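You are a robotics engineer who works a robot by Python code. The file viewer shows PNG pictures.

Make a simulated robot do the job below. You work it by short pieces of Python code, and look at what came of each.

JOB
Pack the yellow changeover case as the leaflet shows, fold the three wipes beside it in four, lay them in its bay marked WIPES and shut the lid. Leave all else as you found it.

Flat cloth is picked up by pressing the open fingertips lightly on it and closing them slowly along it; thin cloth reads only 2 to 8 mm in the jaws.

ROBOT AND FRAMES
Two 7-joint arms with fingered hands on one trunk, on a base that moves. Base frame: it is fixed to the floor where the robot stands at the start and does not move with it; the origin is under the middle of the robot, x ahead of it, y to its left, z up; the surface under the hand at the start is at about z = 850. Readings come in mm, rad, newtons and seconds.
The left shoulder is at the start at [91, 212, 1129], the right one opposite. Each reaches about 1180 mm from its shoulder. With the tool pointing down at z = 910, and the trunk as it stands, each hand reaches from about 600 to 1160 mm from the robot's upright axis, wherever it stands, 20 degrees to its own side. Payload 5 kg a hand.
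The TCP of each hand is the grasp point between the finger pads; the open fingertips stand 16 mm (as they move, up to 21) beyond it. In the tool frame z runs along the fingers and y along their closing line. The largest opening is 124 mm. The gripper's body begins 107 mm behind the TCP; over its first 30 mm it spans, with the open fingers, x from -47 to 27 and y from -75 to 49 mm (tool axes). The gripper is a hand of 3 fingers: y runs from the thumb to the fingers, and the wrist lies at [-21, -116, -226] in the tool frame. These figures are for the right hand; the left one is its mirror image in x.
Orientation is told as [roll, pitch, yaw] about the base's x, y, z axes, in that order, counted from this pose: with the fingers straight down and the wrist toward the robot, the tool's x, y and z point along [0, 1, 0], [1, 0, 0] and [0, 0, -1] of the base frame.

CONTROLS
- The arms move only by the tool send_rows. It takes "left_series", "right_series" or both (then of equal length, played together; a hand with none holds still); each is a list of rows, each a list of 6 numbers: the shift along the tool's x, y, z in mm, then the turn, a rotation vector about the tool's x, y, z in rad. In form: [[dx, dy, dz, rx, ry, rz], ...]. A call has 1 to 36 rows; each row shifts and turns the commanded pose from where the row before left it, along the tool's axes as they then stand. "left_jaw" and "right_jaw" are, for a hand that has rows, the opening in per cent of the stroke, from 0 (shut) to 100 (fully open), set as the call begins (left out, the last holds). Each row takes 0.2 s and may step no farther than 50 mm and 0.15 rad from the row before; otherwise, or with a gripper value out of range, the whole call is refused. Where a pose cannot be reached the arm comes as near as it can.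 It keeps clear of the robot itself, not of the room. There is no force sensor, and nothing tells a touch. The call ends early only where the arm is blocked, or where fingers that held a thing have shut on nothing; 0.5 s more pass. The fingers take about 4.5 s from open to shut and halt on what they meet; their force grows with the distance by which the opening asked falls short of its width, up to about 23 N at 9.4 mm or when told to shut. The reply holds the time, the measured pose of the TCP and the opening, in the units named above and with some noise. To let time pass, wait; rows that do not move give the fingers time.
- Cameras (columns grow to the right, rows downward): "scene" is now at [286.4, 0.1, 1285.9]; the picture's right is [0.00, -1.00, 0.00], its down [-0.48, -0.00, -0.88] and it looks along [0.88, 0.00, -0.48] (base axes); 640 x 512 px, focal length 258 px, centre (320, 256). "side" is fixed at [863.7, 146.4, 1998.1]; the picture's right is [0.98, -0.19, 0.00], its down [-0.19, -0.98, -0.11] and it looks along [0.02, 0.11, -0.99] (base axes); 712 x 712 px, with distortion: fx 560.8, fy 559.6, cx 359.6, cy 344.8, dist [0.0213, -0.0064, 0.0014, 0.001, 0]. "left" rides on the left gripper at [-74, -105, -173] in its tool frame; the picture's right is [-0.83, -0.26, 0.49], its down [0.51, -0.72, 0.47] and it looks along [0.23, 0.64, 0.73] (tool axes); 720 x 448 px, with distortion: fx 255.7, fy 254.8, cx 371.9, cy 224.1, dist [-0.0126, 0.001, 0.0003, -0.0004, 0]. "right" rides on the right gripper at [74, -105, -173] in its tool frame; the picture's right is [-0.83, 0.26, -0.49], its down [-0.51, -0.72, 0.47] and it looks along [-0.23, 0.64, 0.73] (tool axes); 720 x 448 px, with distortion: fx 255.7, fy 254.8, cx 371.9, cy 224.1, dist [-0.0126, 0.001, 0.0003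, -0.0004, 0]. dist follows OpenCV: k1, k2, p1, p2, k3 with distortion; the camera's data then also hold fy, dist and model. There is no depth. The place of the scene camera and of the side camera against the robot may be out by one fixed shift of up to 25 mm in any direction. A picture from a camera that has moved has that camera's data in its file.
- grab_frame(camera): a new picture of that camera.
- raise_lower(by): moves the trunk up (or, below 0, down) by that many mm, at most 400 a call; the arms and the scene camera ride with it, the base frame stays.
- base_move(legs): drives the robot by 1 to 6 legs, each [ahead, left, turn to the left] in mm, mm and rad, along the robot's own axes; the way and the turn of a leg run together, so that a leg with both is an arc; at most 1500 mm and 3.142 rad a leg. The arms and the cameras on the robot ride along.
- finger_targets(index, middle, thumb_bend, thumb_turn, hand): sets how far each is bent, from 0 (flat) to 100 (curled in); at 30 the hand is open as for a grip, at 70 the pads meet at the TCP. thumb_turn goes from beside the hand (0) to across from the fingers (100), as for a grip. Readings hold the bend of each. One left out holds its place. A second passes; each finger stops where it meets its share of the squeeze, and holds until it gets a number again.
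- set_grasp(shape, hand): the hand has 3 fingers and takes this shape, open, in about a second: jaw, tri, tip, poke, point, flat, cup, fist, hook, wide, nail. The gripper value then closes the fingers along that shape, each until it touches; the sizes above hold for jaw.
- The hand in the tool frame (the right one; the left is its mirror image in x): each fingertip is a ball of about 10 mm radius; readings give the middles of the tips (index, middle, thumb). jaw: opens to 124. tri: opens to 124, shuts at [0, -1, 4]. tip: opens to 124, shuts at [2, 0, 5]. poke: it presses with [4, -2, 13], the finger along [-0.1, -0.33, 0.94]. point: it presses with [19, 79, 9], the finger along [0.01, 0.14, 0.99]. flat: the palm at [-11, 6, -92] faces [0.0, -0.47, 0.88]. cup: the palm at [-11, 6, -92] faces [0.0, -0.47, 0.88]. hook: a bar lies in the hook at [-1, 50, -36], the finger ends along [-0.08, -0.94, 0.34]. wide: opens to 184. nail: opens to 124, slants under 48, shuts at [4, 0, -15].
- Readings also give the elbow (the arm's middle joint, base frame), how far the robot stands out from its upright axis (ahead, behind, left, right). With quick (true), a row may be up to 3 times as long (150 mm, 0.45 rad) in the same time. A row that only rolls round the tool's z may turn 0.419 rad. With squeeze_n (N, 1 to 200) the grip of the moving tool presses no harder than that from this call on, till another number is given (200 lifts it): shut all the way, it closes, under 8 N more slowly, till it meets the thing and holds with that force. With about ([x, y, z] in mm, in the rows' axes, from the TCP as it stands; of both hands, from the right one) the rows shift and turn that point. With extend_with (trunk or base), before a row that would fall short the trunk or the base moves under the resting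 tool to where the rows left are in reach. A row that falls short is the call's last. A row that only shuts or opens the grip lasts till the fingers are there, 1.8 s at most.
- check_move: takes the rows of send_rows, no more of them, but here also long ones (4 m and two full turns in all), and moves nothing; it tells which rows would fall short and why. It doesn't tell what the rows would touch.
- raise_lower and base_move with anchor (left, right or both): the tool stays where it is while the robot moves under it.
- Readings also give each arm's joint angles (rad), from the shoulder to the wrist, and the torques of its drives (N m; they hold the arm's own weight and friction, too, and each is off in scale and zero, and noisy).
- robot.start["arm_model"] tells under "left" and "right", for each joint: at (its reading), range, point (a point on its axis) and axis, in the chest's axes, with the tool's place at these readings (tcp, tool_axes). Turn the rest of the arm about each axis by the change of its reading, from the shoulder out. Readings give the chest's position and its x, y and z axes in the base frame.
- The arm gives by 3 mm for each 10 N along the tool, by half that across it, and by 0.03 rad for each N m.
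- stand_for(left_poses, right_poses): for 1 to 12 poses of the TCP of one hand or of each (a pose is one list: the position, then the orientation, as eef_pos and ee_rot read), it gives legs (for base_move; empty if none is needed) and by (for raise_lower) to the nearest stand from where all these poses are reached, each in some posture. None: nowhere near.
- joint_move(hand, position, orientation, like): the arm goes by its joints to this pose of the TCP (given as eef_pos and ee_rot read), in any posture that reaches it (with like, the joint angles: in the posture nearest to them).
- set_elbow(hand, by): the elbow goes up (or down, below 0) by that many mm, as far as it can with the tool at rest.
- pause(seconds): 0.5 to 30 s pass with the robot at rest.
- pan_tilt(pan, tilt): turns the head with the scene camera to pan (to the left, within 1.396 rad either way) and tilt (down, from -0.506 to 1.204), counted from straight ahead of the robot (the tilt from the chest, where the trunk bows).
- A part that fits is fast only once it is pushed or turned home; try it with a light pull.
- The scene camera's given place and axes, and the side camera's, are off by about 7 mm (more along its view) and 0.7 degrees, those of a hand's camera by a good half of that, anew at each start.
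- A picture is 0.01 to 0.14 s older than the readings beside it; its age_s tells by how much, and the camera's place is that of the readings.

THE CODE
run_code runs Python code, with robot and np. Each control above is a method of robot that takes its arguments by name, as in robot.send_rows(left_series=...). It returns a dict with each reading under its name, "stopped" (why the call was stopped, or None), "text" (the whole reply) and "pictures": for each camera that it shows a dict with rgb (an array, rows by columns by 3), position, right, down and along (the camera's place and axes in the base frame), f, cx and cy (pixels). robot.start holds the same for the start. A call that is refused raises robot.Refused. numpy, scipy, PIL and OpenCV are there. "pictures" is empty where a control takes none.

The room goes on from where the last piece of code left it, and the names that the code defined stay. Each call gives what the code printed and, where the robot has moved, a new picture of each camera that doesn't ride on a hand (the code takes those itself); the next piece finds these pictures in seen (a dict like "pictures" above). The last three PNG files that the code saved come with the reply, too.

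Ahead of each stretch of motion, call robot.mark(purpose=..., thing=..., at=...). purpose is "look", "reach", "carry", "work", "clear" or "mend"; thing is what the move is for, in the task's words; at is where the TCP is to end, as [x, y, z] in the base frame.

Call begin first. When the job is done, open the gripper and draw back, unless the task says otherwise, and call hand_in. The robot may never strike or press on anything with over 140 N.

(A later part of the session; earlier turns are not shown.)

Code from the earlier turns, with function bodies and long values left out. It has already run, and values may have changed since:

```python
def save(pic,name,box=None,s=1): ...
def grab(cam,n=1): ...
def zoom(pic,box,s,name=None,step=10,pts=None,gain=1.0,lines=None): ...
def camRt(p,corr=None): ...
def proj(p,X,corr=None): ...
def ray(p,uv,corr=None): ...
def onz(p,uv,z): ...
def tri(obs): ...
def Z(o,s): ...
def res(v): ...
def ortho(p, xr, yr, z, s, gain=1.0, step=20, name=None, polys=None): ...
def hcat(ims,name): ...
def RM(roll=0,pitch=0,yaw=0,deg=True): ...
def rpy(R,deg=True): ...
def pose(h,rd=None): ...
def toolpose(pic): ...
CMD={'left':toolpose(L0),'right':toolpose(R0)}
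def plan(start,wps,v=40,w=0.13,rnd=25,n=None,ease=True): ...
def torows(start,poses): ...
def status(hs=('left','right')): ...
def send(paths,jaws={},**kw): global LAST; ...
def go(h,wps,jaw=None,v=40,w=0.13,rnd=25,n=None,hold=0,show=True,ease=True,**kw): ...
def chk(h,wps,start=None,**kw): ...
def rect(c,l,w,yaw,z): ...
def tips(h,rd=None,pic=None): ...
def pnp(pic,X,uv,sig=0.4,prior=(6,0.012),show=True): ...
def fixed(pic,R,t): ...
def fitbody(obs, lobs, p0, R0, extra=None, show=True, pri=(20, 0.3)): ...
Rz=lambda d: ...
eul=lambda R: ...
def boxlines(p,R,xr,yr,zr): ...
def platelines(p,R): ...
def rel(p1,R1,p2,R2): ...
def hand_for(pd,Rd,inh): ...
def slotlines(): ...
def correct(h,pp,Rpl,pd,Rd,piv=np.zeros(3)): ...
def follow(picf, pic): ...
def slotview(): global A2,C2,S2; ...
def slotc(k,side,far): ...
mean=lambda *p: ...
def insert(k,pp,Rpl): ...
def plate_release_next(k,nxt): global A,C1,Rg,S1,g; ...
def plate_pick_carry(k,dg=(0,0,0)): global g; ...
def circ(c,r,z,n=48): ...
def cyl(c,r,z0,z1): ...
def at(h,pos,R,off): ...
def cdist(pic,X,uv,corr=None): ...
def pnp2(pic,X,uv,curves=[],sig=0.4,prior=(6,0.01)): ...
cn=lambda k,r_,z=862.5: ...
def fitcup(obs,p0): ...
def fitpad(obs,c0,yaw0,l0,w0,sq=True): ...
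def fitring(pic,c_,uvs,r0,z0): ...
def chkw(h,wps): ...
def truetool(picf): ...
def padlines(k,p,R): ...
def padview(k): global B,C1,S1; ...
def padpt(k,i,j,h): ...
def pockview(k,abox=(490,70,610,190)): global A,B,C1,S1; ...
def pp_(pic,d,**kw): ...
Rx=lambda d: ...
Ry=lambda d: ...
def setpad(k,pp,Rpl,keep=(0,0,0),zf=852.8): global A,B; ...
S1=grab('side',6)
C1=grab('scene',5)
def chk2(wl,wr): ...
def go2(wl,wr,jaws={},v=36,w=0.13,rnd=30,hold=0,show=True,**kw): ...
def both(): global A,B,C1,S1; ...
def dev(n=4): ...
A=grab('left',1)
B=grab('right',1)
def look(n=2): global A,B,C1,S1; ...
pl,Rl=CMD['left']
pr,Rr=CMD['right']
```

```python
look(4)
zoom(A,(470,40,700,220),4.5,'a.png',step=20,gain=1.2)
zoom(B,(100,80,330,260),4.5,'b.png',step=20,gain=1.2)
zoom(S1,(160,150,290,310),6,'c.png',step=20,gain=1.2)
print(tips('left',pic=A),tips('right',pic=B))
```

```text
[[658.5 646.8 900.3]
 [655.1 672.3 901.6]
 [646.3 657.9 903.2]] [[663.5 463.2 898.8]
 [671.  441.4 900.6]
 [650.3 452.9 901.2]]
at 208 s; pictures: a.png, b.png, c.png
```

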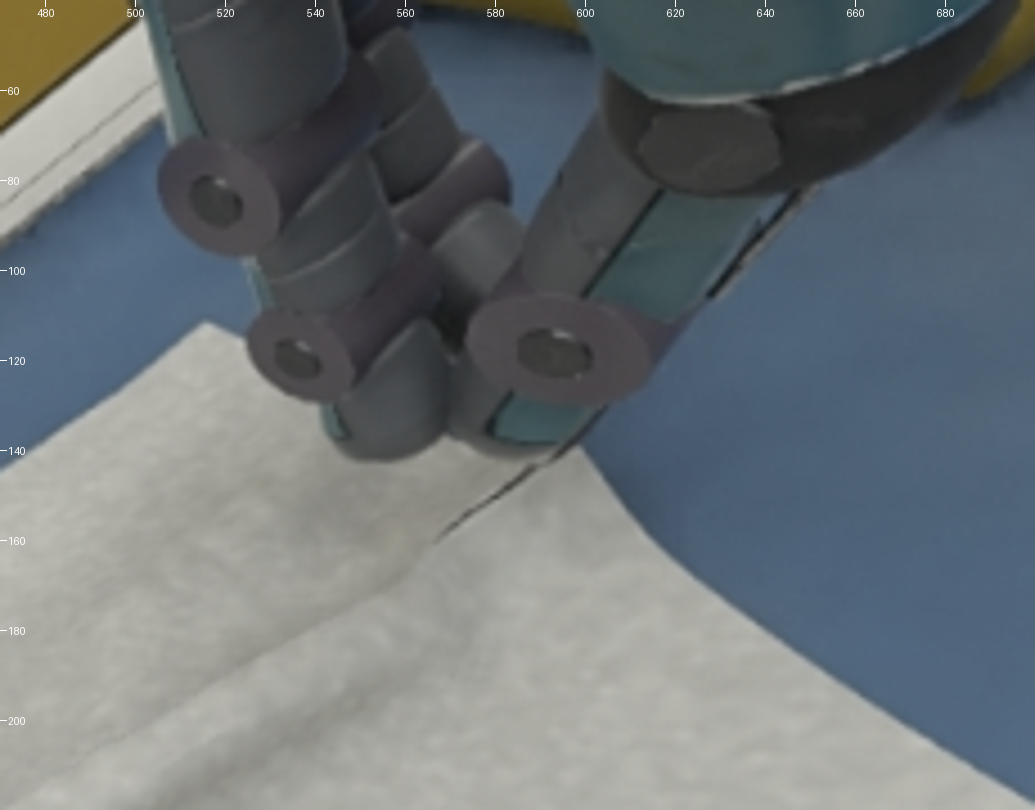

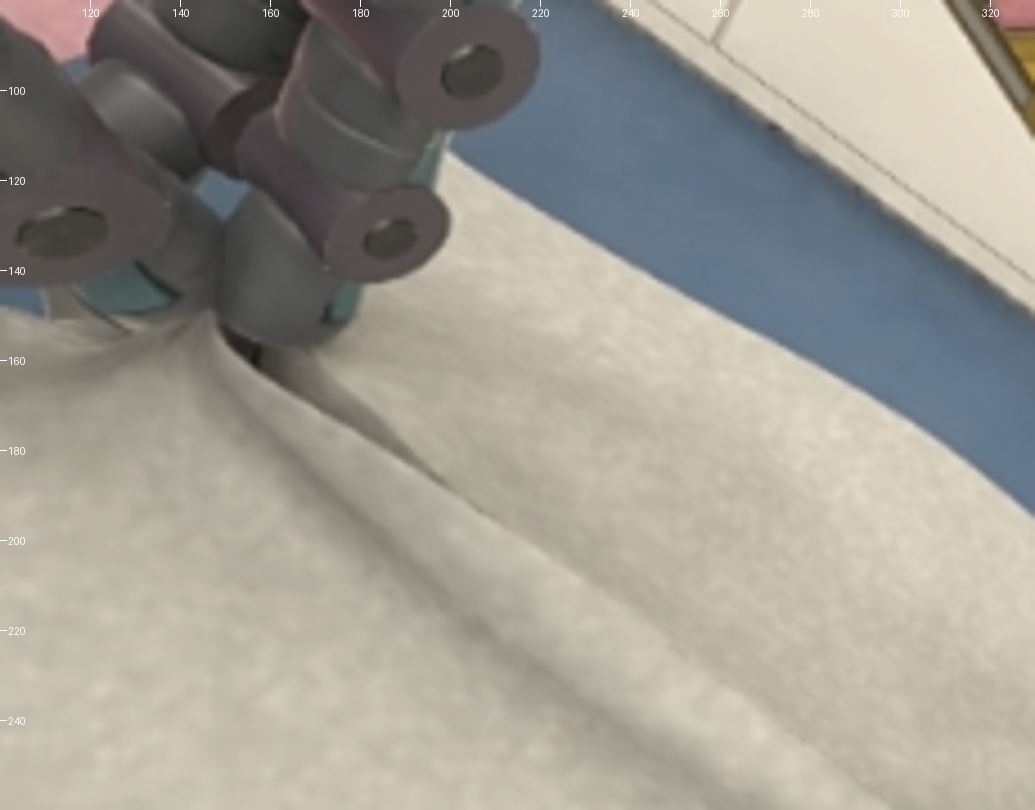

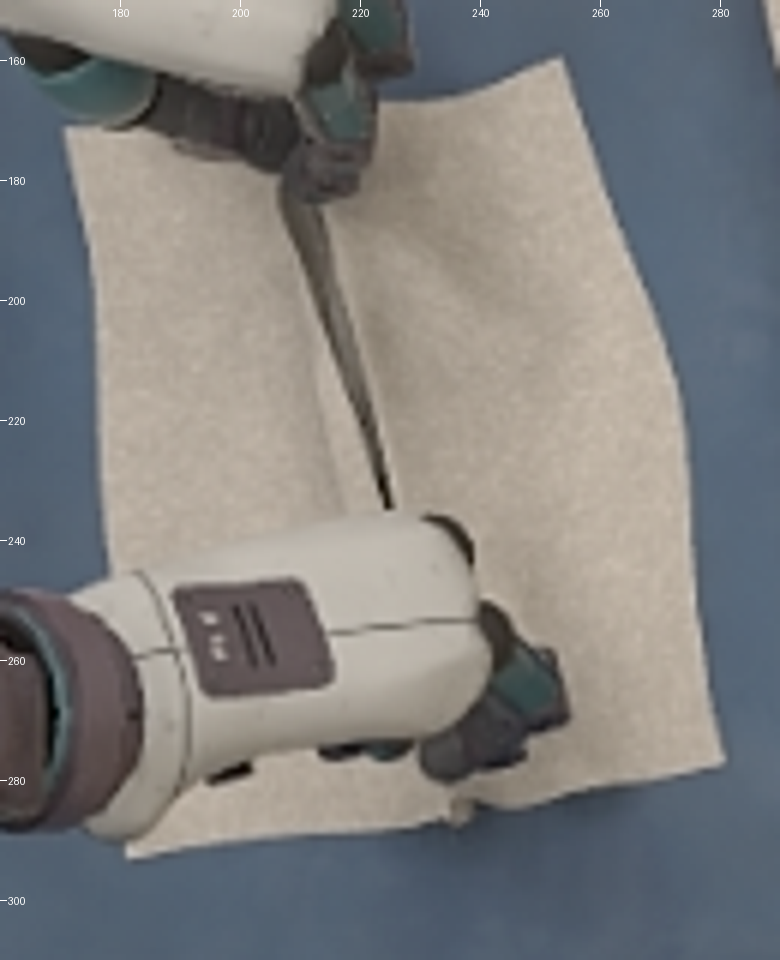

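```python
for nm,a,s in [('far-right corner',(515.5,111.5),(280.7,277)),('edge at tuck',(598,139),(236,286.5))]:
    print(nm,tri([(A,a),(S1,s)]) if True else None, onz(A,a,847),onz(S1,s,847))
for uv in [(567,161),(590,143),(540,178),(480,210)]:
    print(uv,[onz(A,uv,z).round(0) for z in (847,860,875)])
```

```text
far-right corner [752.4 441.3 849.6] [755.1 439.7 847. ] [751.5 441.1 847. ]
edge at tuck [660.4 436.1 860.7] [668.1 426.3 847. ] [657.1 438.8 847. ]
(567, 161) [array([667., 458., 847.]), array([660., 465., 860.]), array([652., 474., 875.])]
(590, 143) [array([669., 433., 847.]), array([662., 442., 860.]), array([654., 452., 875.])]
(540, 178) [array([668., 484., 847.]), array([661., 490., 860.]), array([653., 498., 875.])]
(480, 210) [array([676., 544., 847.]), array([669., 546., 860.]), array([660., 550., 875.])]
at 208 s; pictures: none, as the robot has not moved
```

```python
robot.mark(purpose='mend',thing='white wipe, right end of the crease',at=[659,459,862.5])
R=RM(-1.2,1,6)
ps=plan(CMD['right'],[([659,459,886],R)],n=11,ease=False)+plan((np.array([659,459,886.]),R),[([659,459,862.5],R)],n=4)
send({'right':ps+[ps[-1]]},{'right':60})
status(['right']); print(dev(2))
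look(1)
zoom(A,(470,40,700,220),4.5,'a.png',step=20,gain=1.2)
ortho(S1,(480,860),(380,760),847,2.5,name='c.png')
```

```text
right pos [659.4 458.9 866. ] rpy [-1.2  0.4  6. ] cmd [659.  459.  862.5] [-1.2  1.   6. ] open 73.9 tips [[7.6, 45.7, 4.6], [-15.8, 45.9, 3.7], [0.2, -49.3, 4.1]] elbow [352.0, 34.0, 1115.0]
t 211.4 stopped None chest [-44.6, 539.4, 1139.6]
{'left': array([-0.4, -0. , -0.3]), 'right': array([ 0.6, -0.1,  3.2])}
at 212 s; pictures: scene, side, a.png, c.png
```

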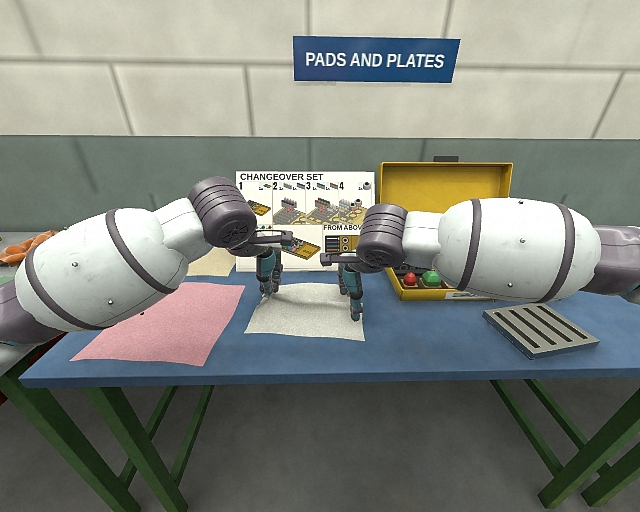

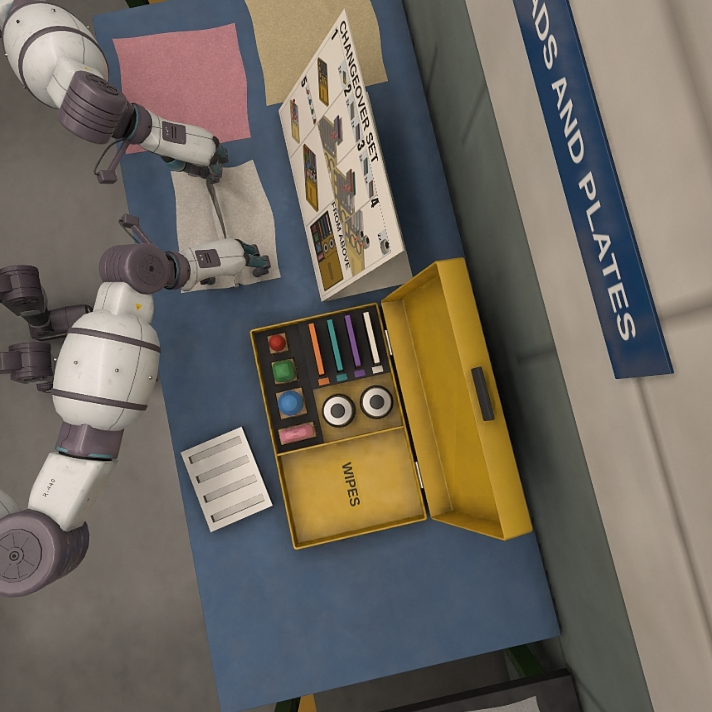

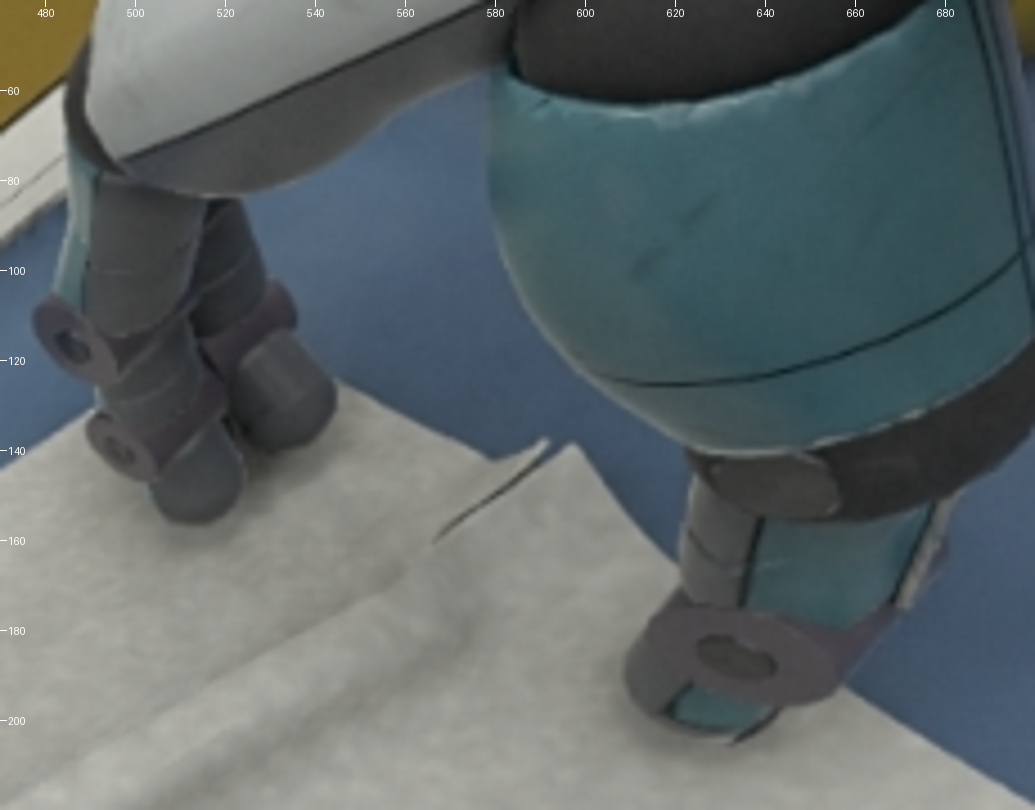

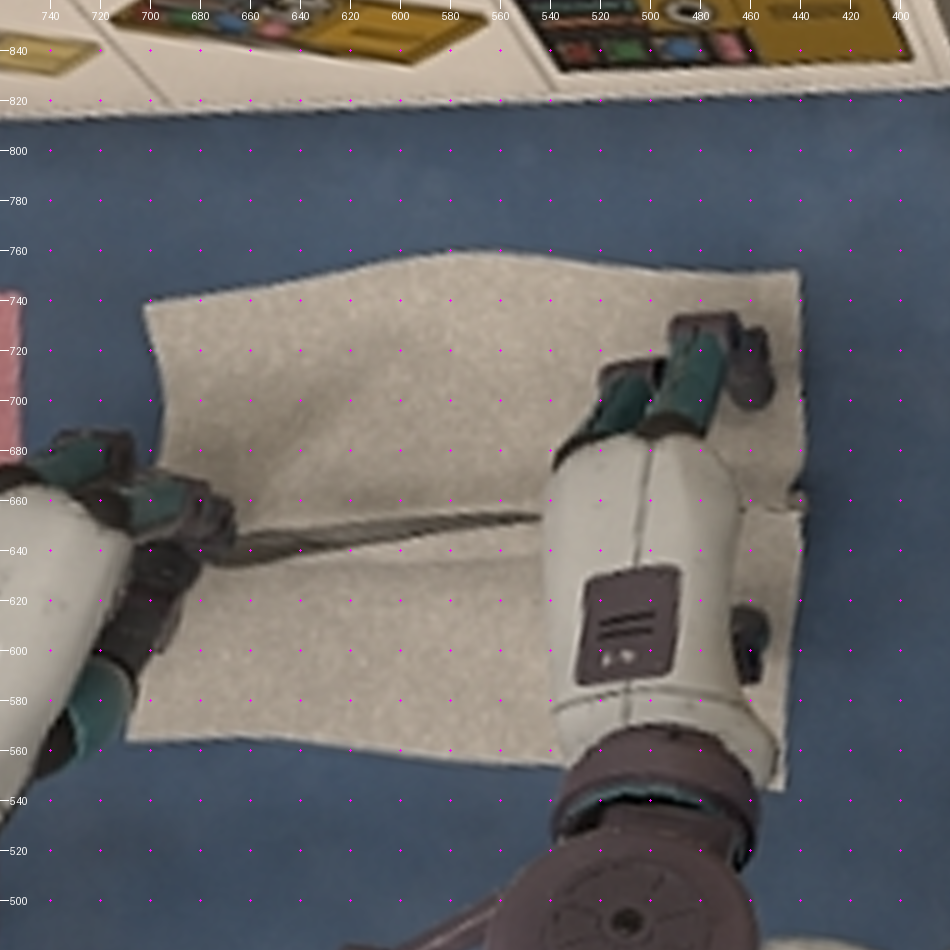

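```python
send({'right':[CMD['right']]*14},{'right':0})
status(['right']); print(dev(2))
look(1)
zoom(A,(470,40,700,220),4.5,'a.png',step=20,gain=1.2)
zoom(B,(130,100,590,448),2.2,'b.png',step=0)
ortho(S1,(480,860),(380,760),847,2.5,name='c.png')
```

```text
right pos [660.6 460.2 867.2] rpy [-1.   0.4  6.1] cmd [659.  459.  862.5] [-1.2  1.   6. ] open 0.0 tips [[7.6, 13.4, 5.2], [-14.6, 9.4, 5.1], [0.9, -3.2, 4.6]] elbow [353.0, 34.0, 1115.8]
t 219.1 stopped None chest [-44.4, 539.7, 1139.5]
{'left': array([-0.3,  0.2, -0.1]), 'right': array([1.7, 1.4, 4.9])}
at 219 s; pictures: scene, side, a.png, b.png, c.png
```

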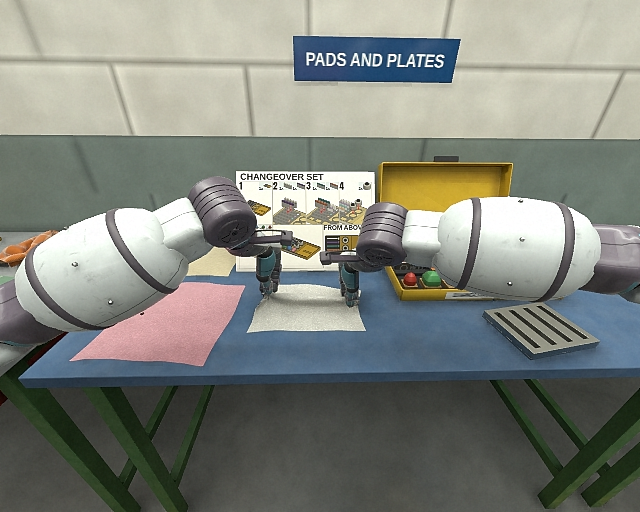

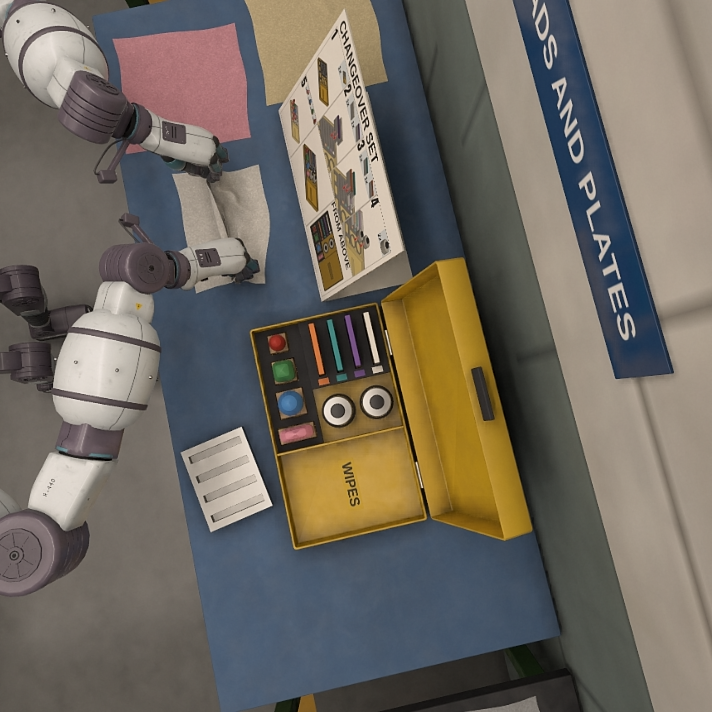

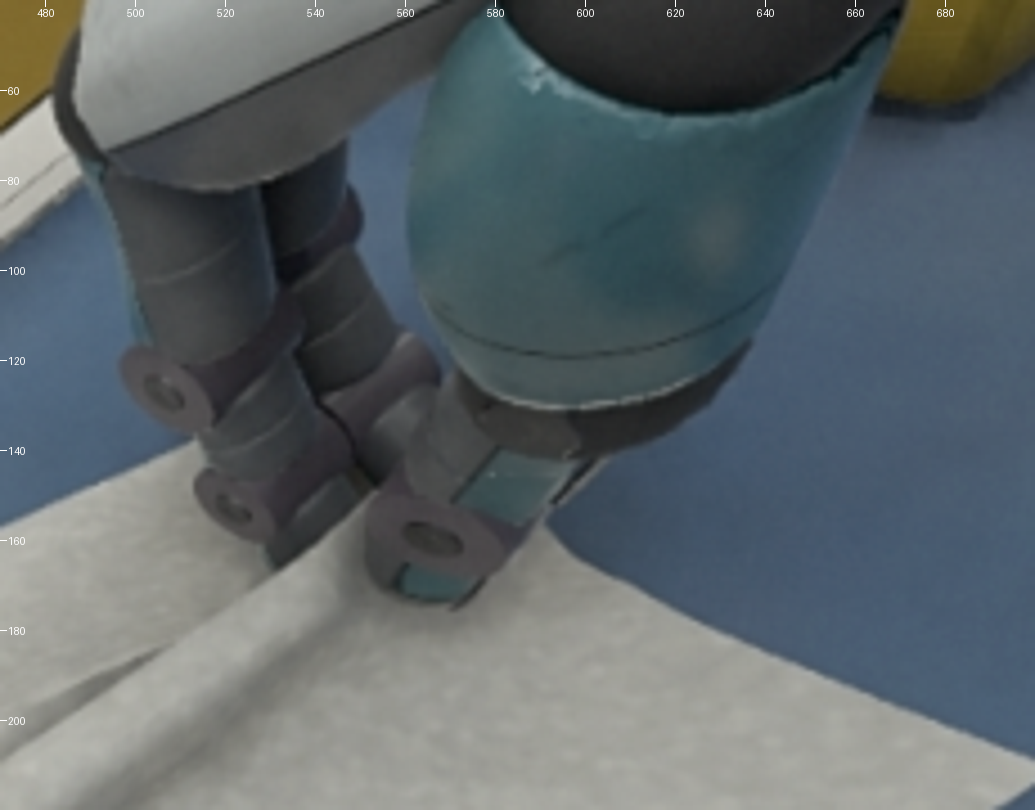

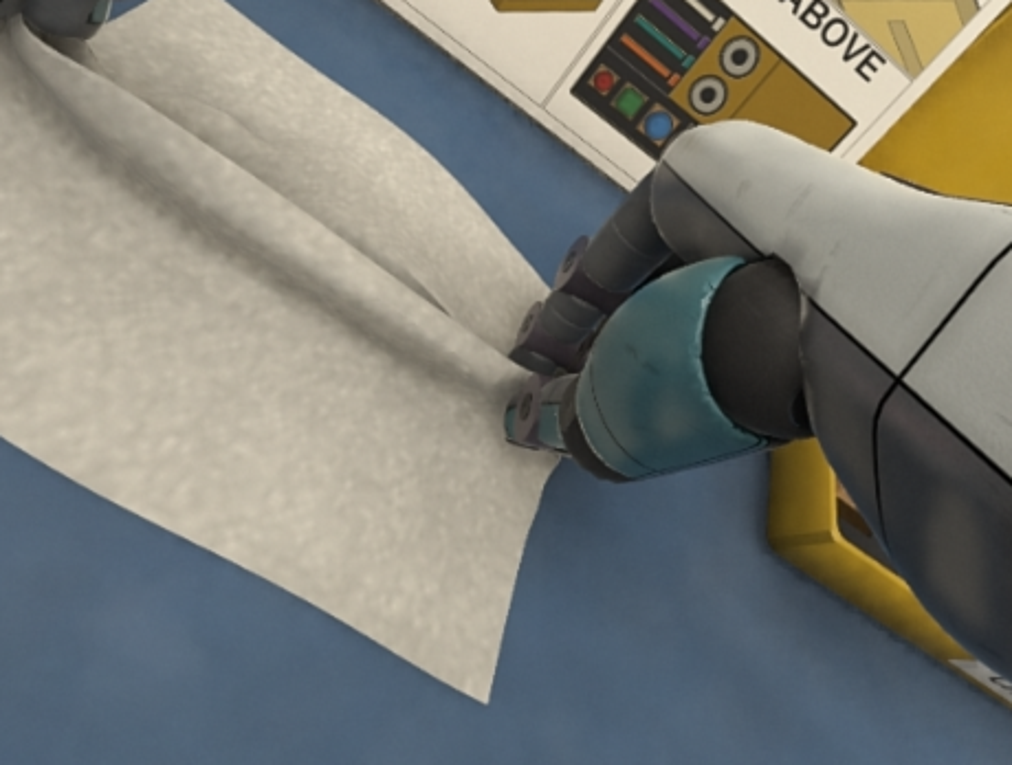

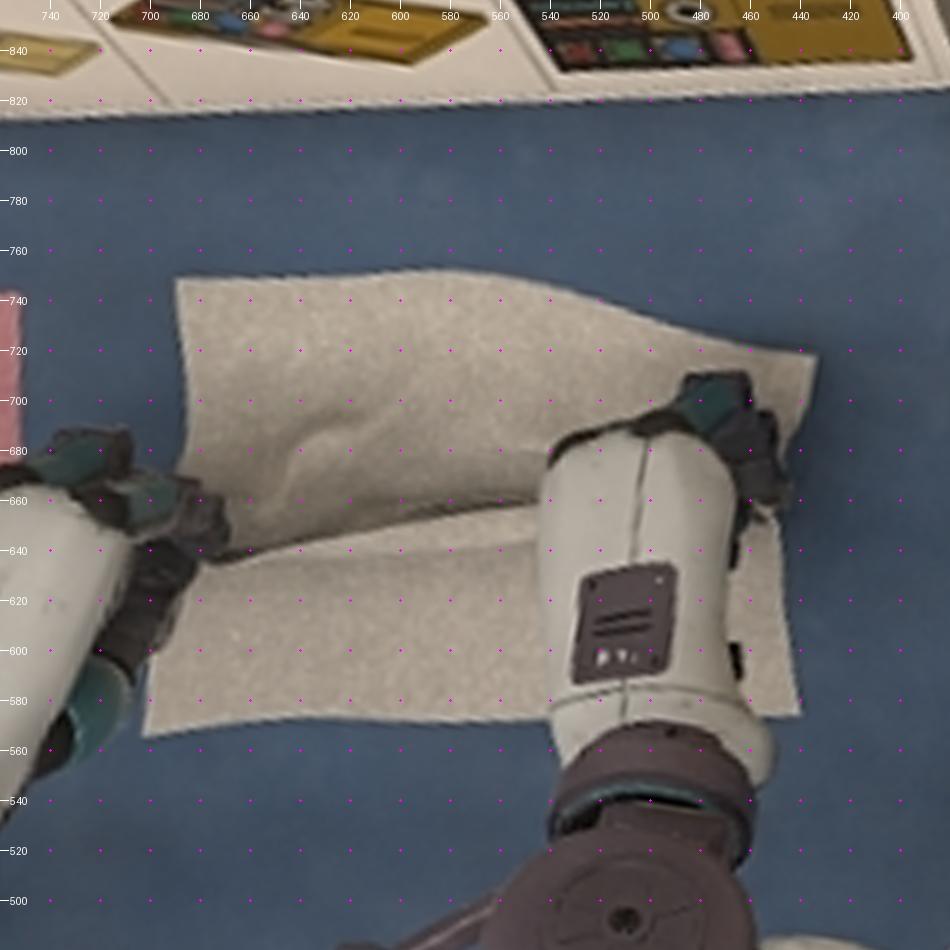

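```python
robot.mark(purpose='work',thing='white wipe, first fold',at=[655,558,1010])
go2([([651,658,935],RM(0,1,-6)),([653,658,1012],RM(0,1,-6))],[([659,459,920],RM(0,1,6)),([655,459,1014],RM(0,1,6))],v=18)
look(2)
zoom(A,(160,40,720,448),1.9,'a.png',step=0)
zoom(B,(30,40,590,448),1.9,'b.png',step=0)
zoom(C1,(220,200,400,360),5,'c.png',step=20)
```

```text
left pos [ 652.8  657.9 1012.5] rpy [ 0.1  0.9 -5.9] cmd [ 653.  658. 1012.] [ 0.  1. -6.] open 0.9 tips [[-8.5, 9.6, 4.3], [16.3, 3.9, 2.0], [1.0, -1.7, 0.2]] elbow [349.1, 1032.0, 1036.0]
right pos [ 655.4  459.1 1013.4] rpy [0.  1.2 6.1] cmd [ 655.  459. 1014.] [-0.  1.  6.] open 0.0 tips [[7.4, 13.9, 6.2], [-14.6, 9.4, 5.1], [0.9, -3.2, 4.6]] elbow [348.9, 34.0, 1182.0]
t 221.5 stopped None chest [-44.0, 539.5, 1139.8]
at 223 s; pictures: scene, side, a.png, b.png, c.png
```

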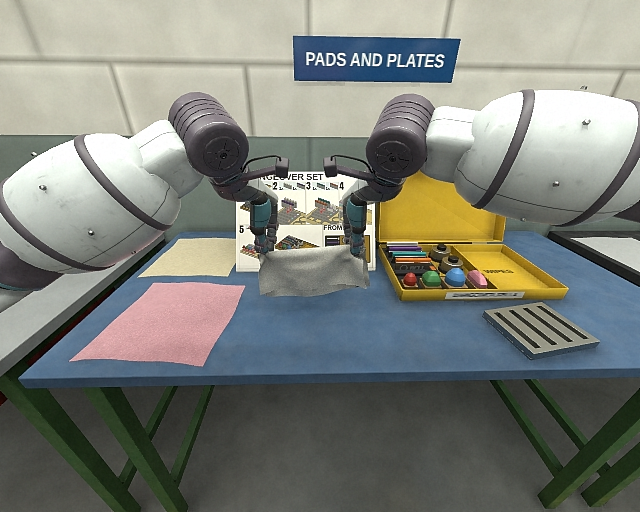

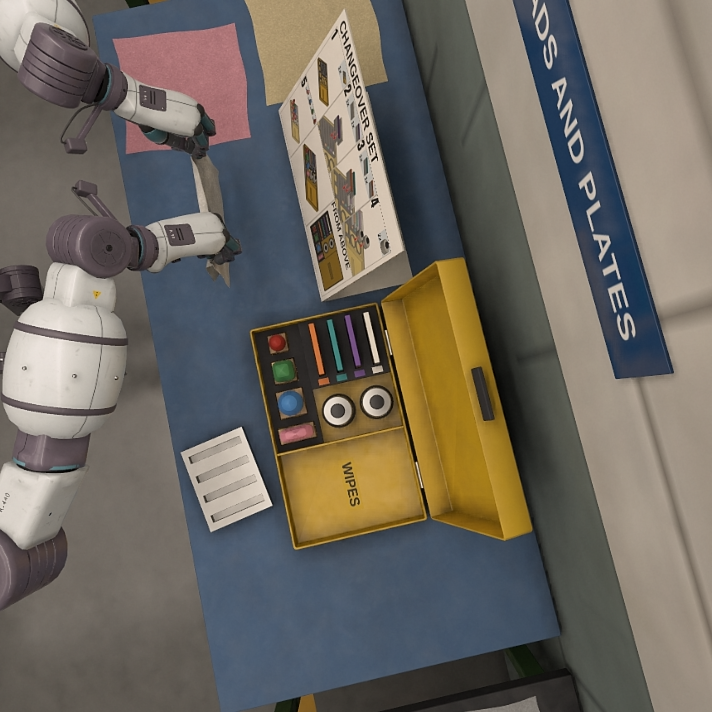

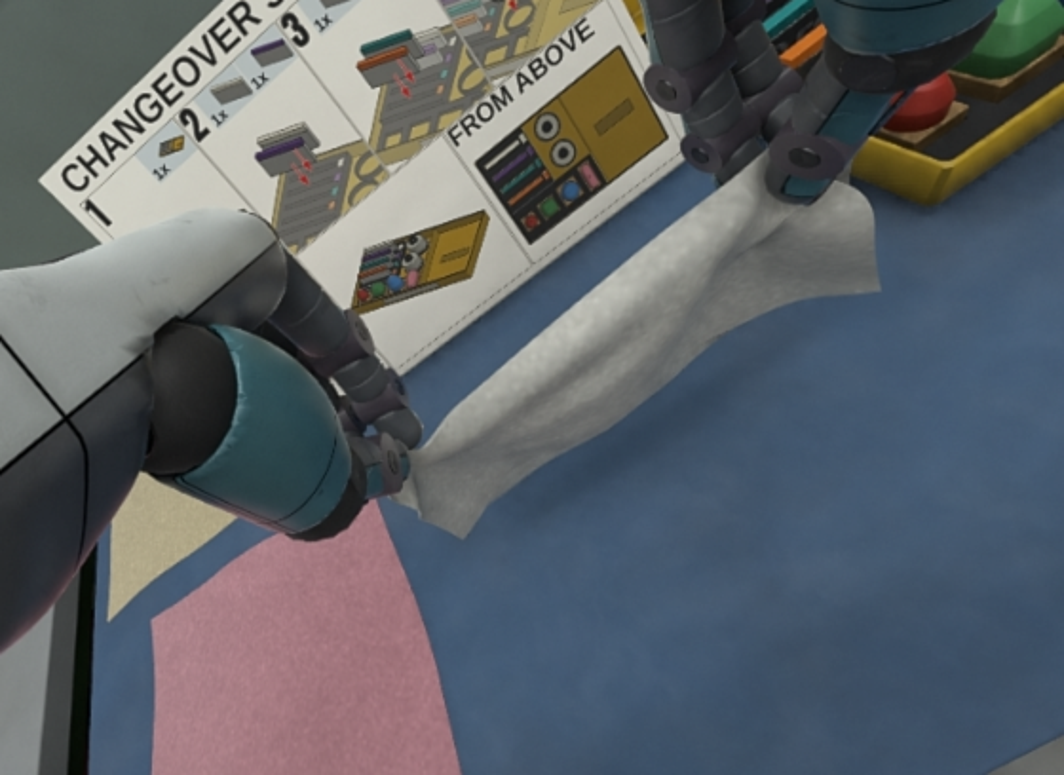

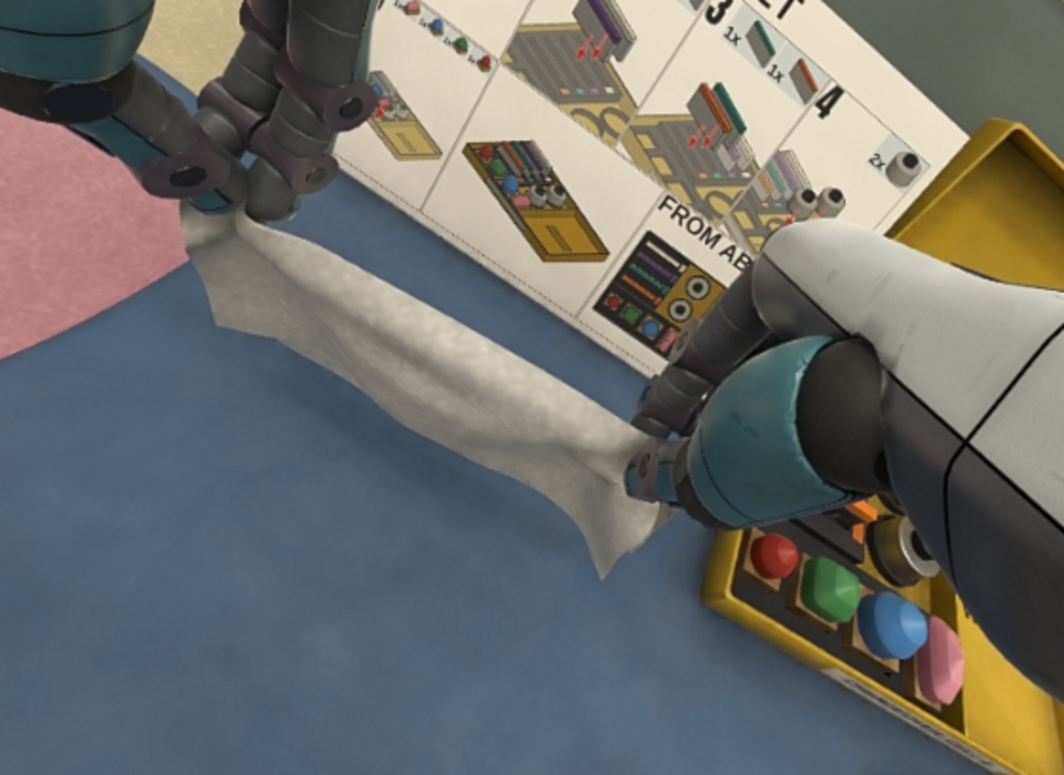

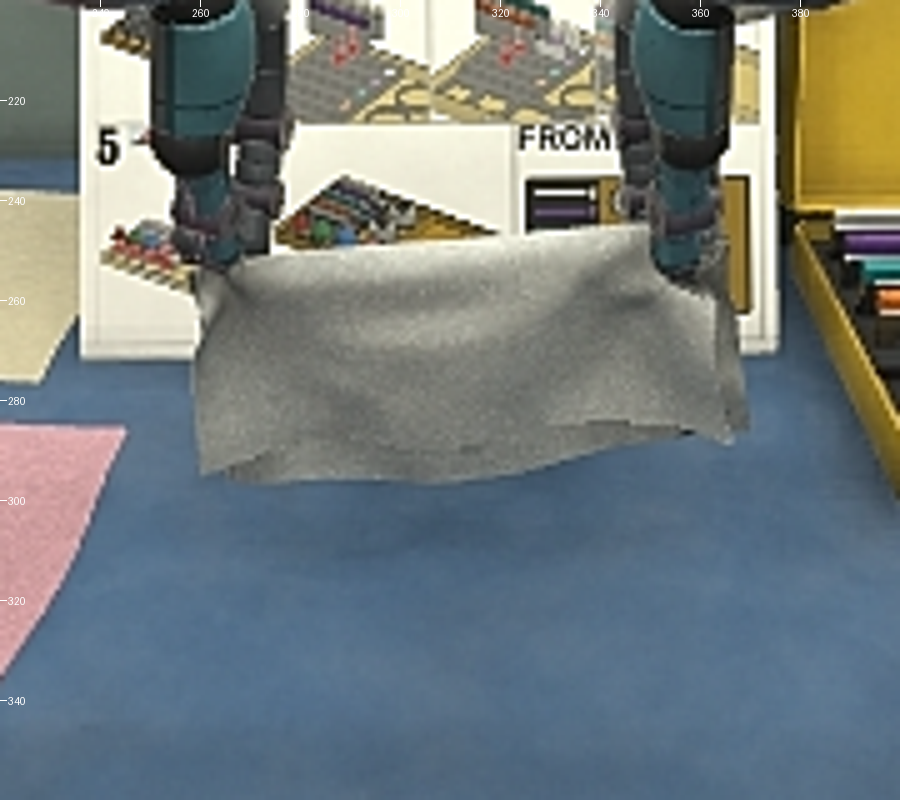

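```python
def onx(p,uv,x):
    t,d=ray(p,uv); X=t+d*((x-t[0])/d[:,0])[:,None]
    return X if np.ndim(uv)==2 else X[0]
C1=grab('scene',6)
zoom(C1,(250,235,385,305),8,'c.png',step=10,gain=1.2)
for nm,uv in [('crease L',(270,251)),('crease M',(310,248)),('crease R',(348,245)),('near L corner',(260.3,294.6)),('near edge',(280,289)),('near edge',(310,290)),('near edge',(345,284)),('near R corner',(366.5,288.5)),('far edge',(275,296.5)),('far edge',(310,296.5)),('far edge',(345,289)),('far R corner',(369.8,286))]:
    print(nm,onx(C1,uv,655).round(0))
print(tips('left',pic=A),tips('right',pic=B),C1['position'])
print(tri([(A,(160+465/1.9,40+538/1.9)),(B,(30+217/1.9,40+323/1.9))]),tri([(A,(160+880/1.9,40+291/1.9)),(B,(30+603/1.9,40+578/1.9))]))
zoom(S1,(170,130,270,310),6,'a.png',step=20,gain=1.2)
```

```text
crease L [ 655.  647. 1002.]
crease M [ 655.  559. 1011.]
crease R [ 655.  476. 1019.]
near L corner [655. 681. 882.]
near edge [655. 632. 899.]
near edge [655. 560. 897.]
near edge [655. 477. 916.]
near R corner [655. 424. 903.]
far edge [655. 646. 876.]
far edge [655. 560. 878.]
far edge [655. 476. 901.]
far R corner [655. 417. 911.]
[[ 661.3  648.5 1007.6]
 [ 658.2  673.8 1010. ]
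 [ 651.1  659.1 1011.9]] [[ 668.2  468.2 1006.8]
 [ 666.1  445.9 1008. ]
 [ 651.9  459.9 1008.7]] [ 168.2  540.1 1285.1]
[655.4 690.  867.7] [641.4 417.8 889. ]
at 223 s; pictures: c.png, a.png
```

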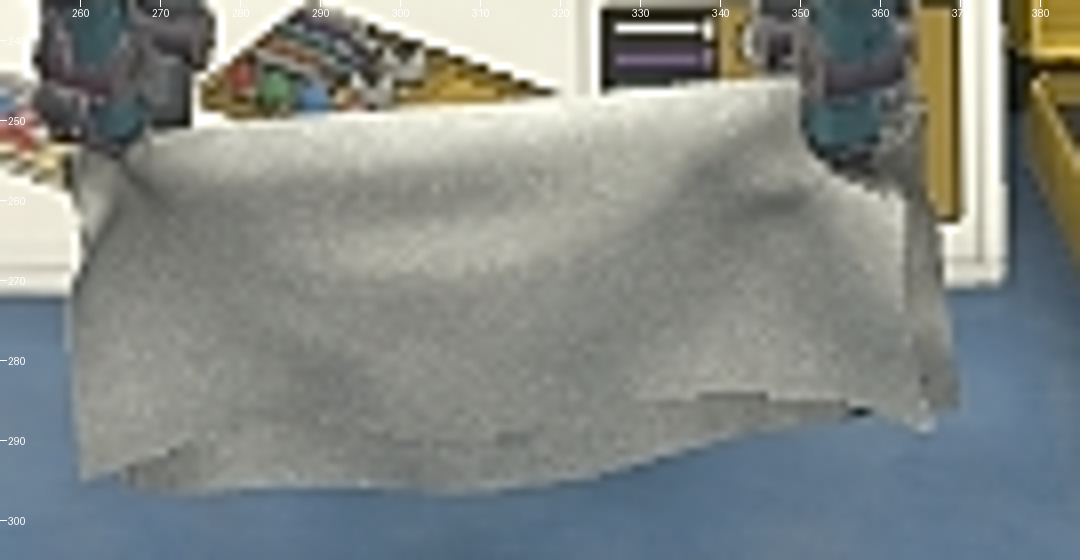

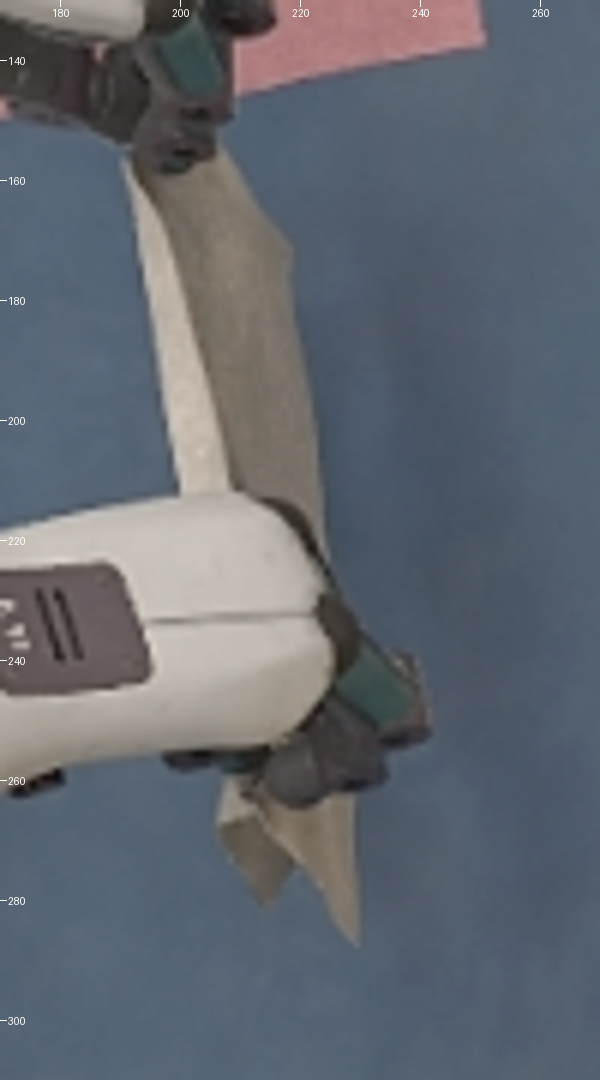

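```python
wl=[([583,658,1003],RM(0,2,-6)),([640,658,945],RM(0,12,-6)),([703,658,884],RM(0,23,-6)),([722,658,877],RM(0,25,-6))]
wr=[([583,459,989],RM(0,2,6)),([635,459,936],RM(0,12,6)),([690,459,884],RM(0,23,6)),([709,459,879],RM(0,25,6))]
r=chk2(wl,wr)
```

```text
every row is in reach
left fingertips at the last pose, as now bent (base frame): [[728.0, 649.0, 868.0], [727.0, 674.0, 874.0], [720.0, 659.0, 878.0]]
right fingertips at the last pose, as now bent (base frame): [[718.0, 467.0, 867.0], [717.0, 445.0, 870.0], [704.0, 460.0, 876.0]]
at 223 s; pictures: scene, side
```

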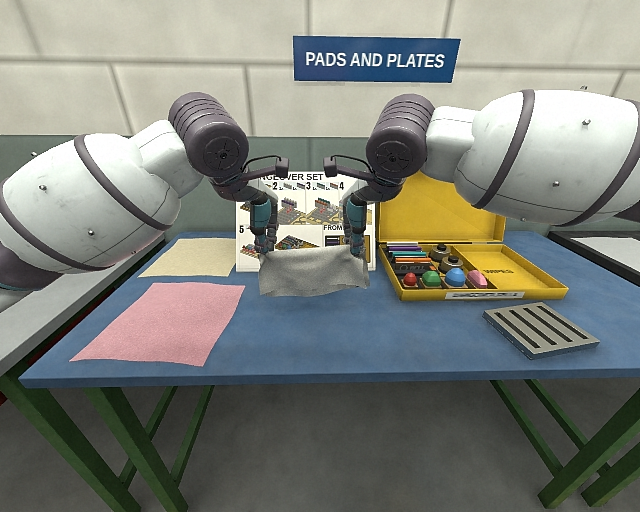

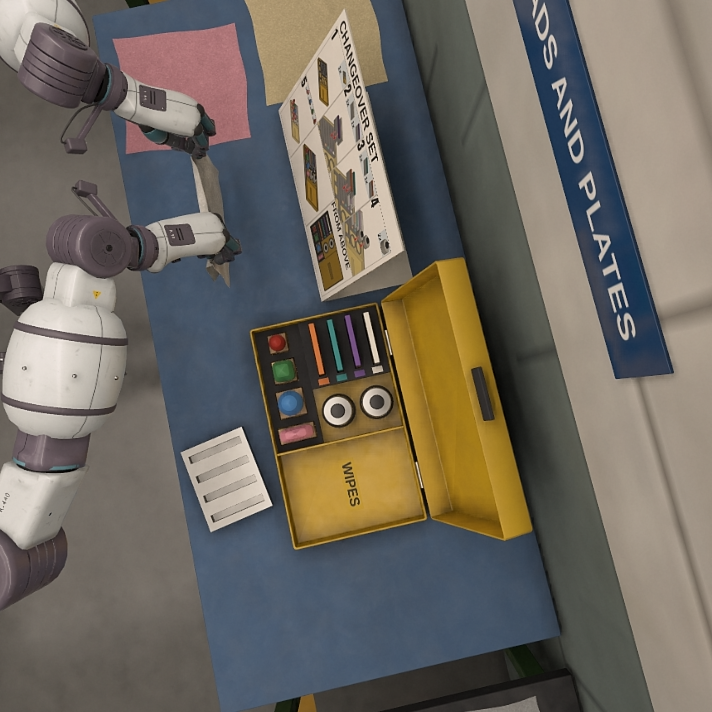

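```python
robot.mark(purpose='work',thing='white wipe, first fold',at=[715,558,878])
go2(wl,wr,v=18,rnd=18)
look(2)
zoom(A,(200,40,720,448),2,'a.png',step=0)
zoom(B,(30,40,550,448),2,'b.png',step=0)
zoom(C1,(220,240,400,360),5,'c.png',step=20)
```

```text
left pos [721.8 657.4 878. ] rpy [ 0.3 25.2 -5.9] cmd [722. 658. 877.] [ 0. 25. -6.] open 0.9 tips [[-8.5, 9.6, 4.3], [16.3, 3.9, 2.0], [1.0, -1.7, 0.2]] elbow [389.9, 955.1, 1010.1]
right pos [709.3 458.8 878.7] rpy [ 0.1 25.3  6.2] cmd [709. 459. 879.] [-0. 25.  6.] open 0.0 tips [[7.4, 13.9, 6.2], [-14.6, 9.4, 5.1], [0.9, -3.2, 4.6]] elbow [401.9, 112.0, 1126.0]
t 226.5 stopped None chest [-43.8, 539.1, 1138.7]
at 226 s; pictures: scene, side, a.png, b.png, c.png
```

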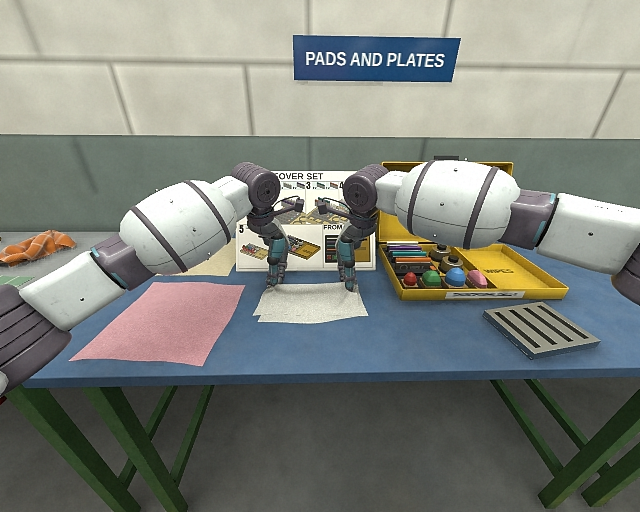

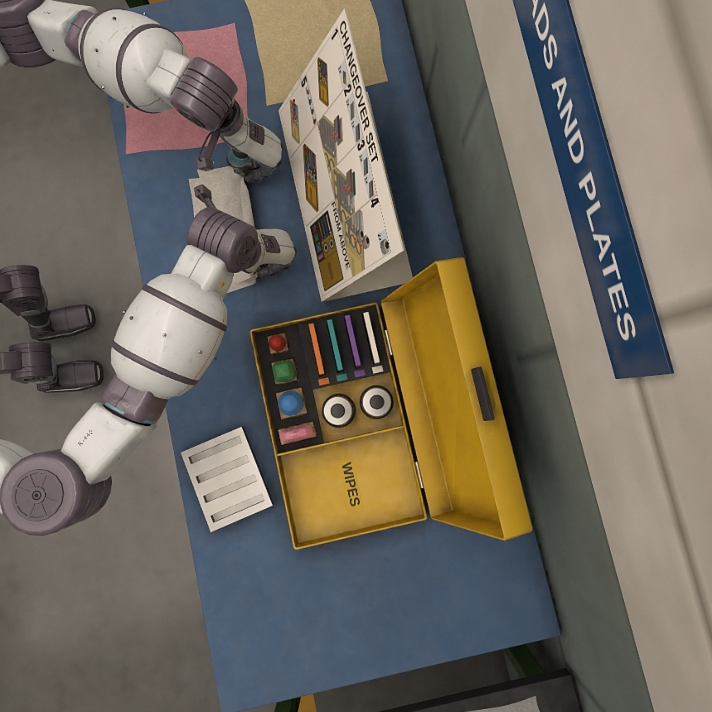

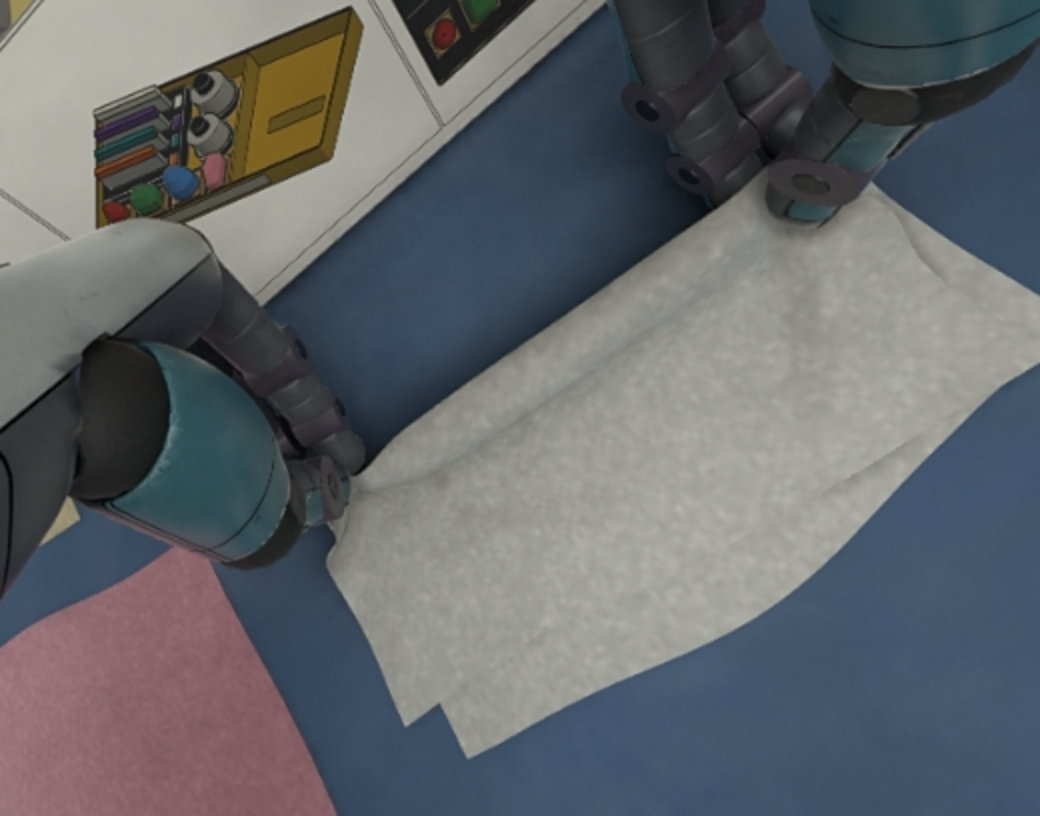

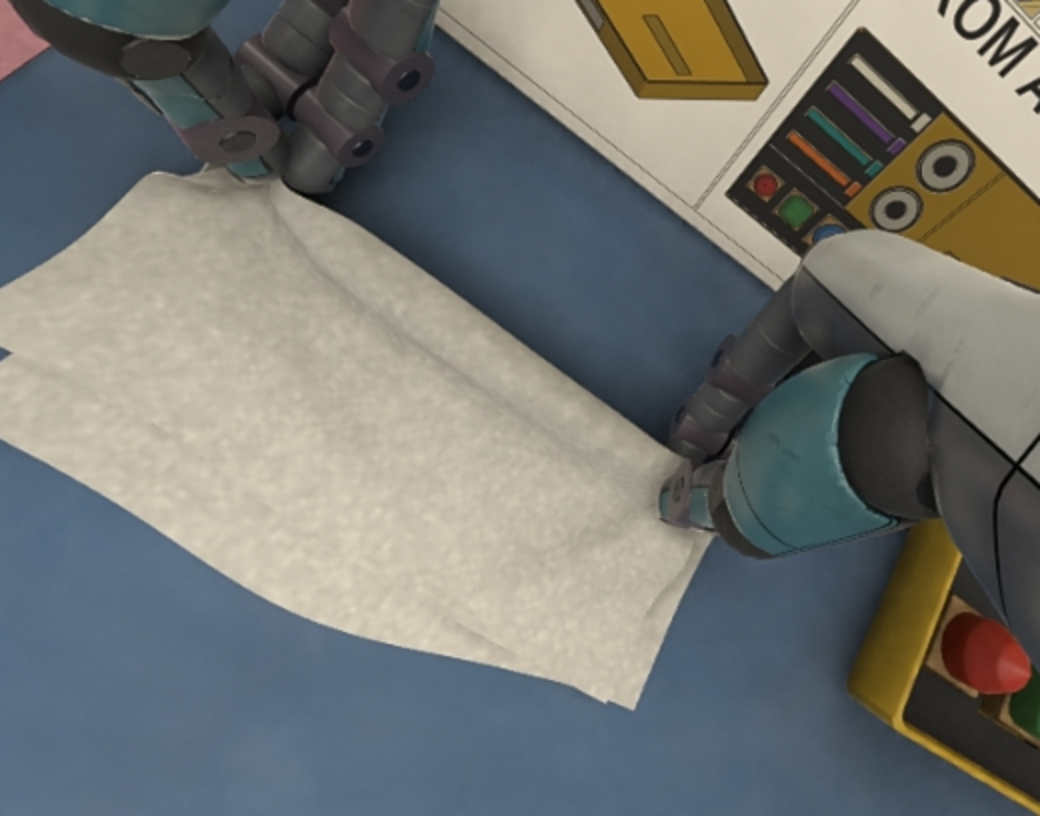

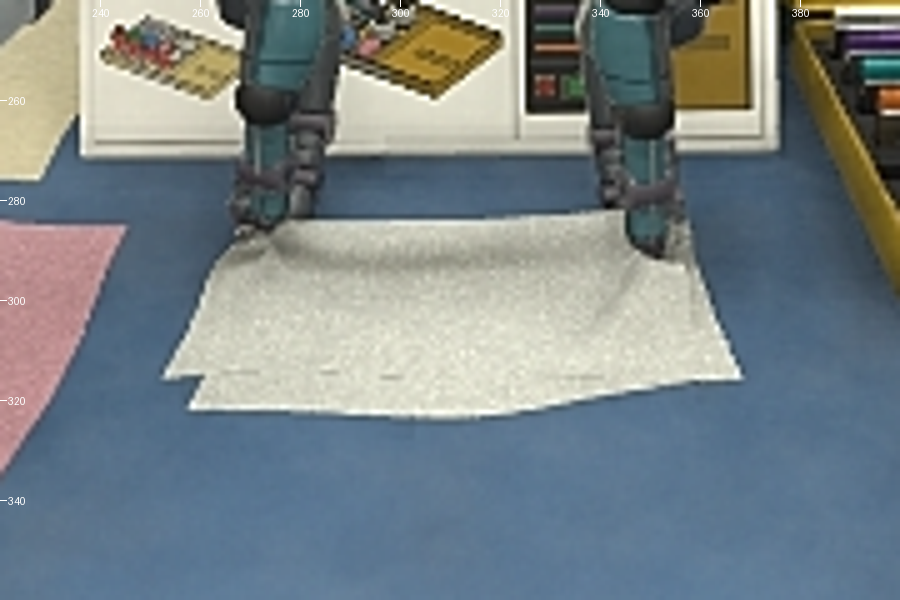

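```python
im=ortho(C1,(540,780),(400,720),848,3,name='c.png')
for xl,xr in [(700,615),(615,700),(695,620)]:
    print('---',xl,xr)
    wl=[([735,670,930],RM(0,15,-20)),([xl,640,930],RM(0,1,-90)),([xl,552,900],RM(0,1,-90)),([xl,552,862],RM(0,1,-90))]
    wr=[([715,440,930],RM(0,15,20)),([xr,470,930],RM(0,1,90)),([xr,552,900],RM(0,1,90)),([xr,552,862],RM(0,1,90))]
    r=chk2(wl,wr)
```

```text
--- 700 615
every row is in reach
left fingertips at the last pose, as now bent (base frame): [[692.0, 542.0, 857.0], [716.0, 548.0, 860.0], [701.0, 554.0, 862.0]]
right fingertips at the last pose, as now bent (base frame): [[608.0, 566.0, 855.0], [630.0, 562.0, 856.0], [614.0, 549.0, 857.0]]
--- 615 700
every row is in reach
left fingertips at the last pose, as now bent (base frame): [[607.0, 542.0, 857.0], [631.0, 548.0, 860.0], [616.0, 554.0, 862.0]]
right fingertips at the last pose, as now bent (base frame): [[693.0, 566.0, 855.0], [715.0, 562.0, 856.0], [699.0, 549.0, 857.0]]
--- 695 620
every row is in reach
left fingertips at the last pose, as now bent (base frame): [[687.0, 542.0, 857.0], [711.0, 548.0, 860.0], [696.0, 554.0, 862.0]]
right fingertips at the last pose, as now bent (base frame): [[613.0, 566.0, 855.0], [635.0, 562.0, 856.0], [619.0, 549.0, 857.0]]
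at 226 s; pictures: scene, side, c.png
```

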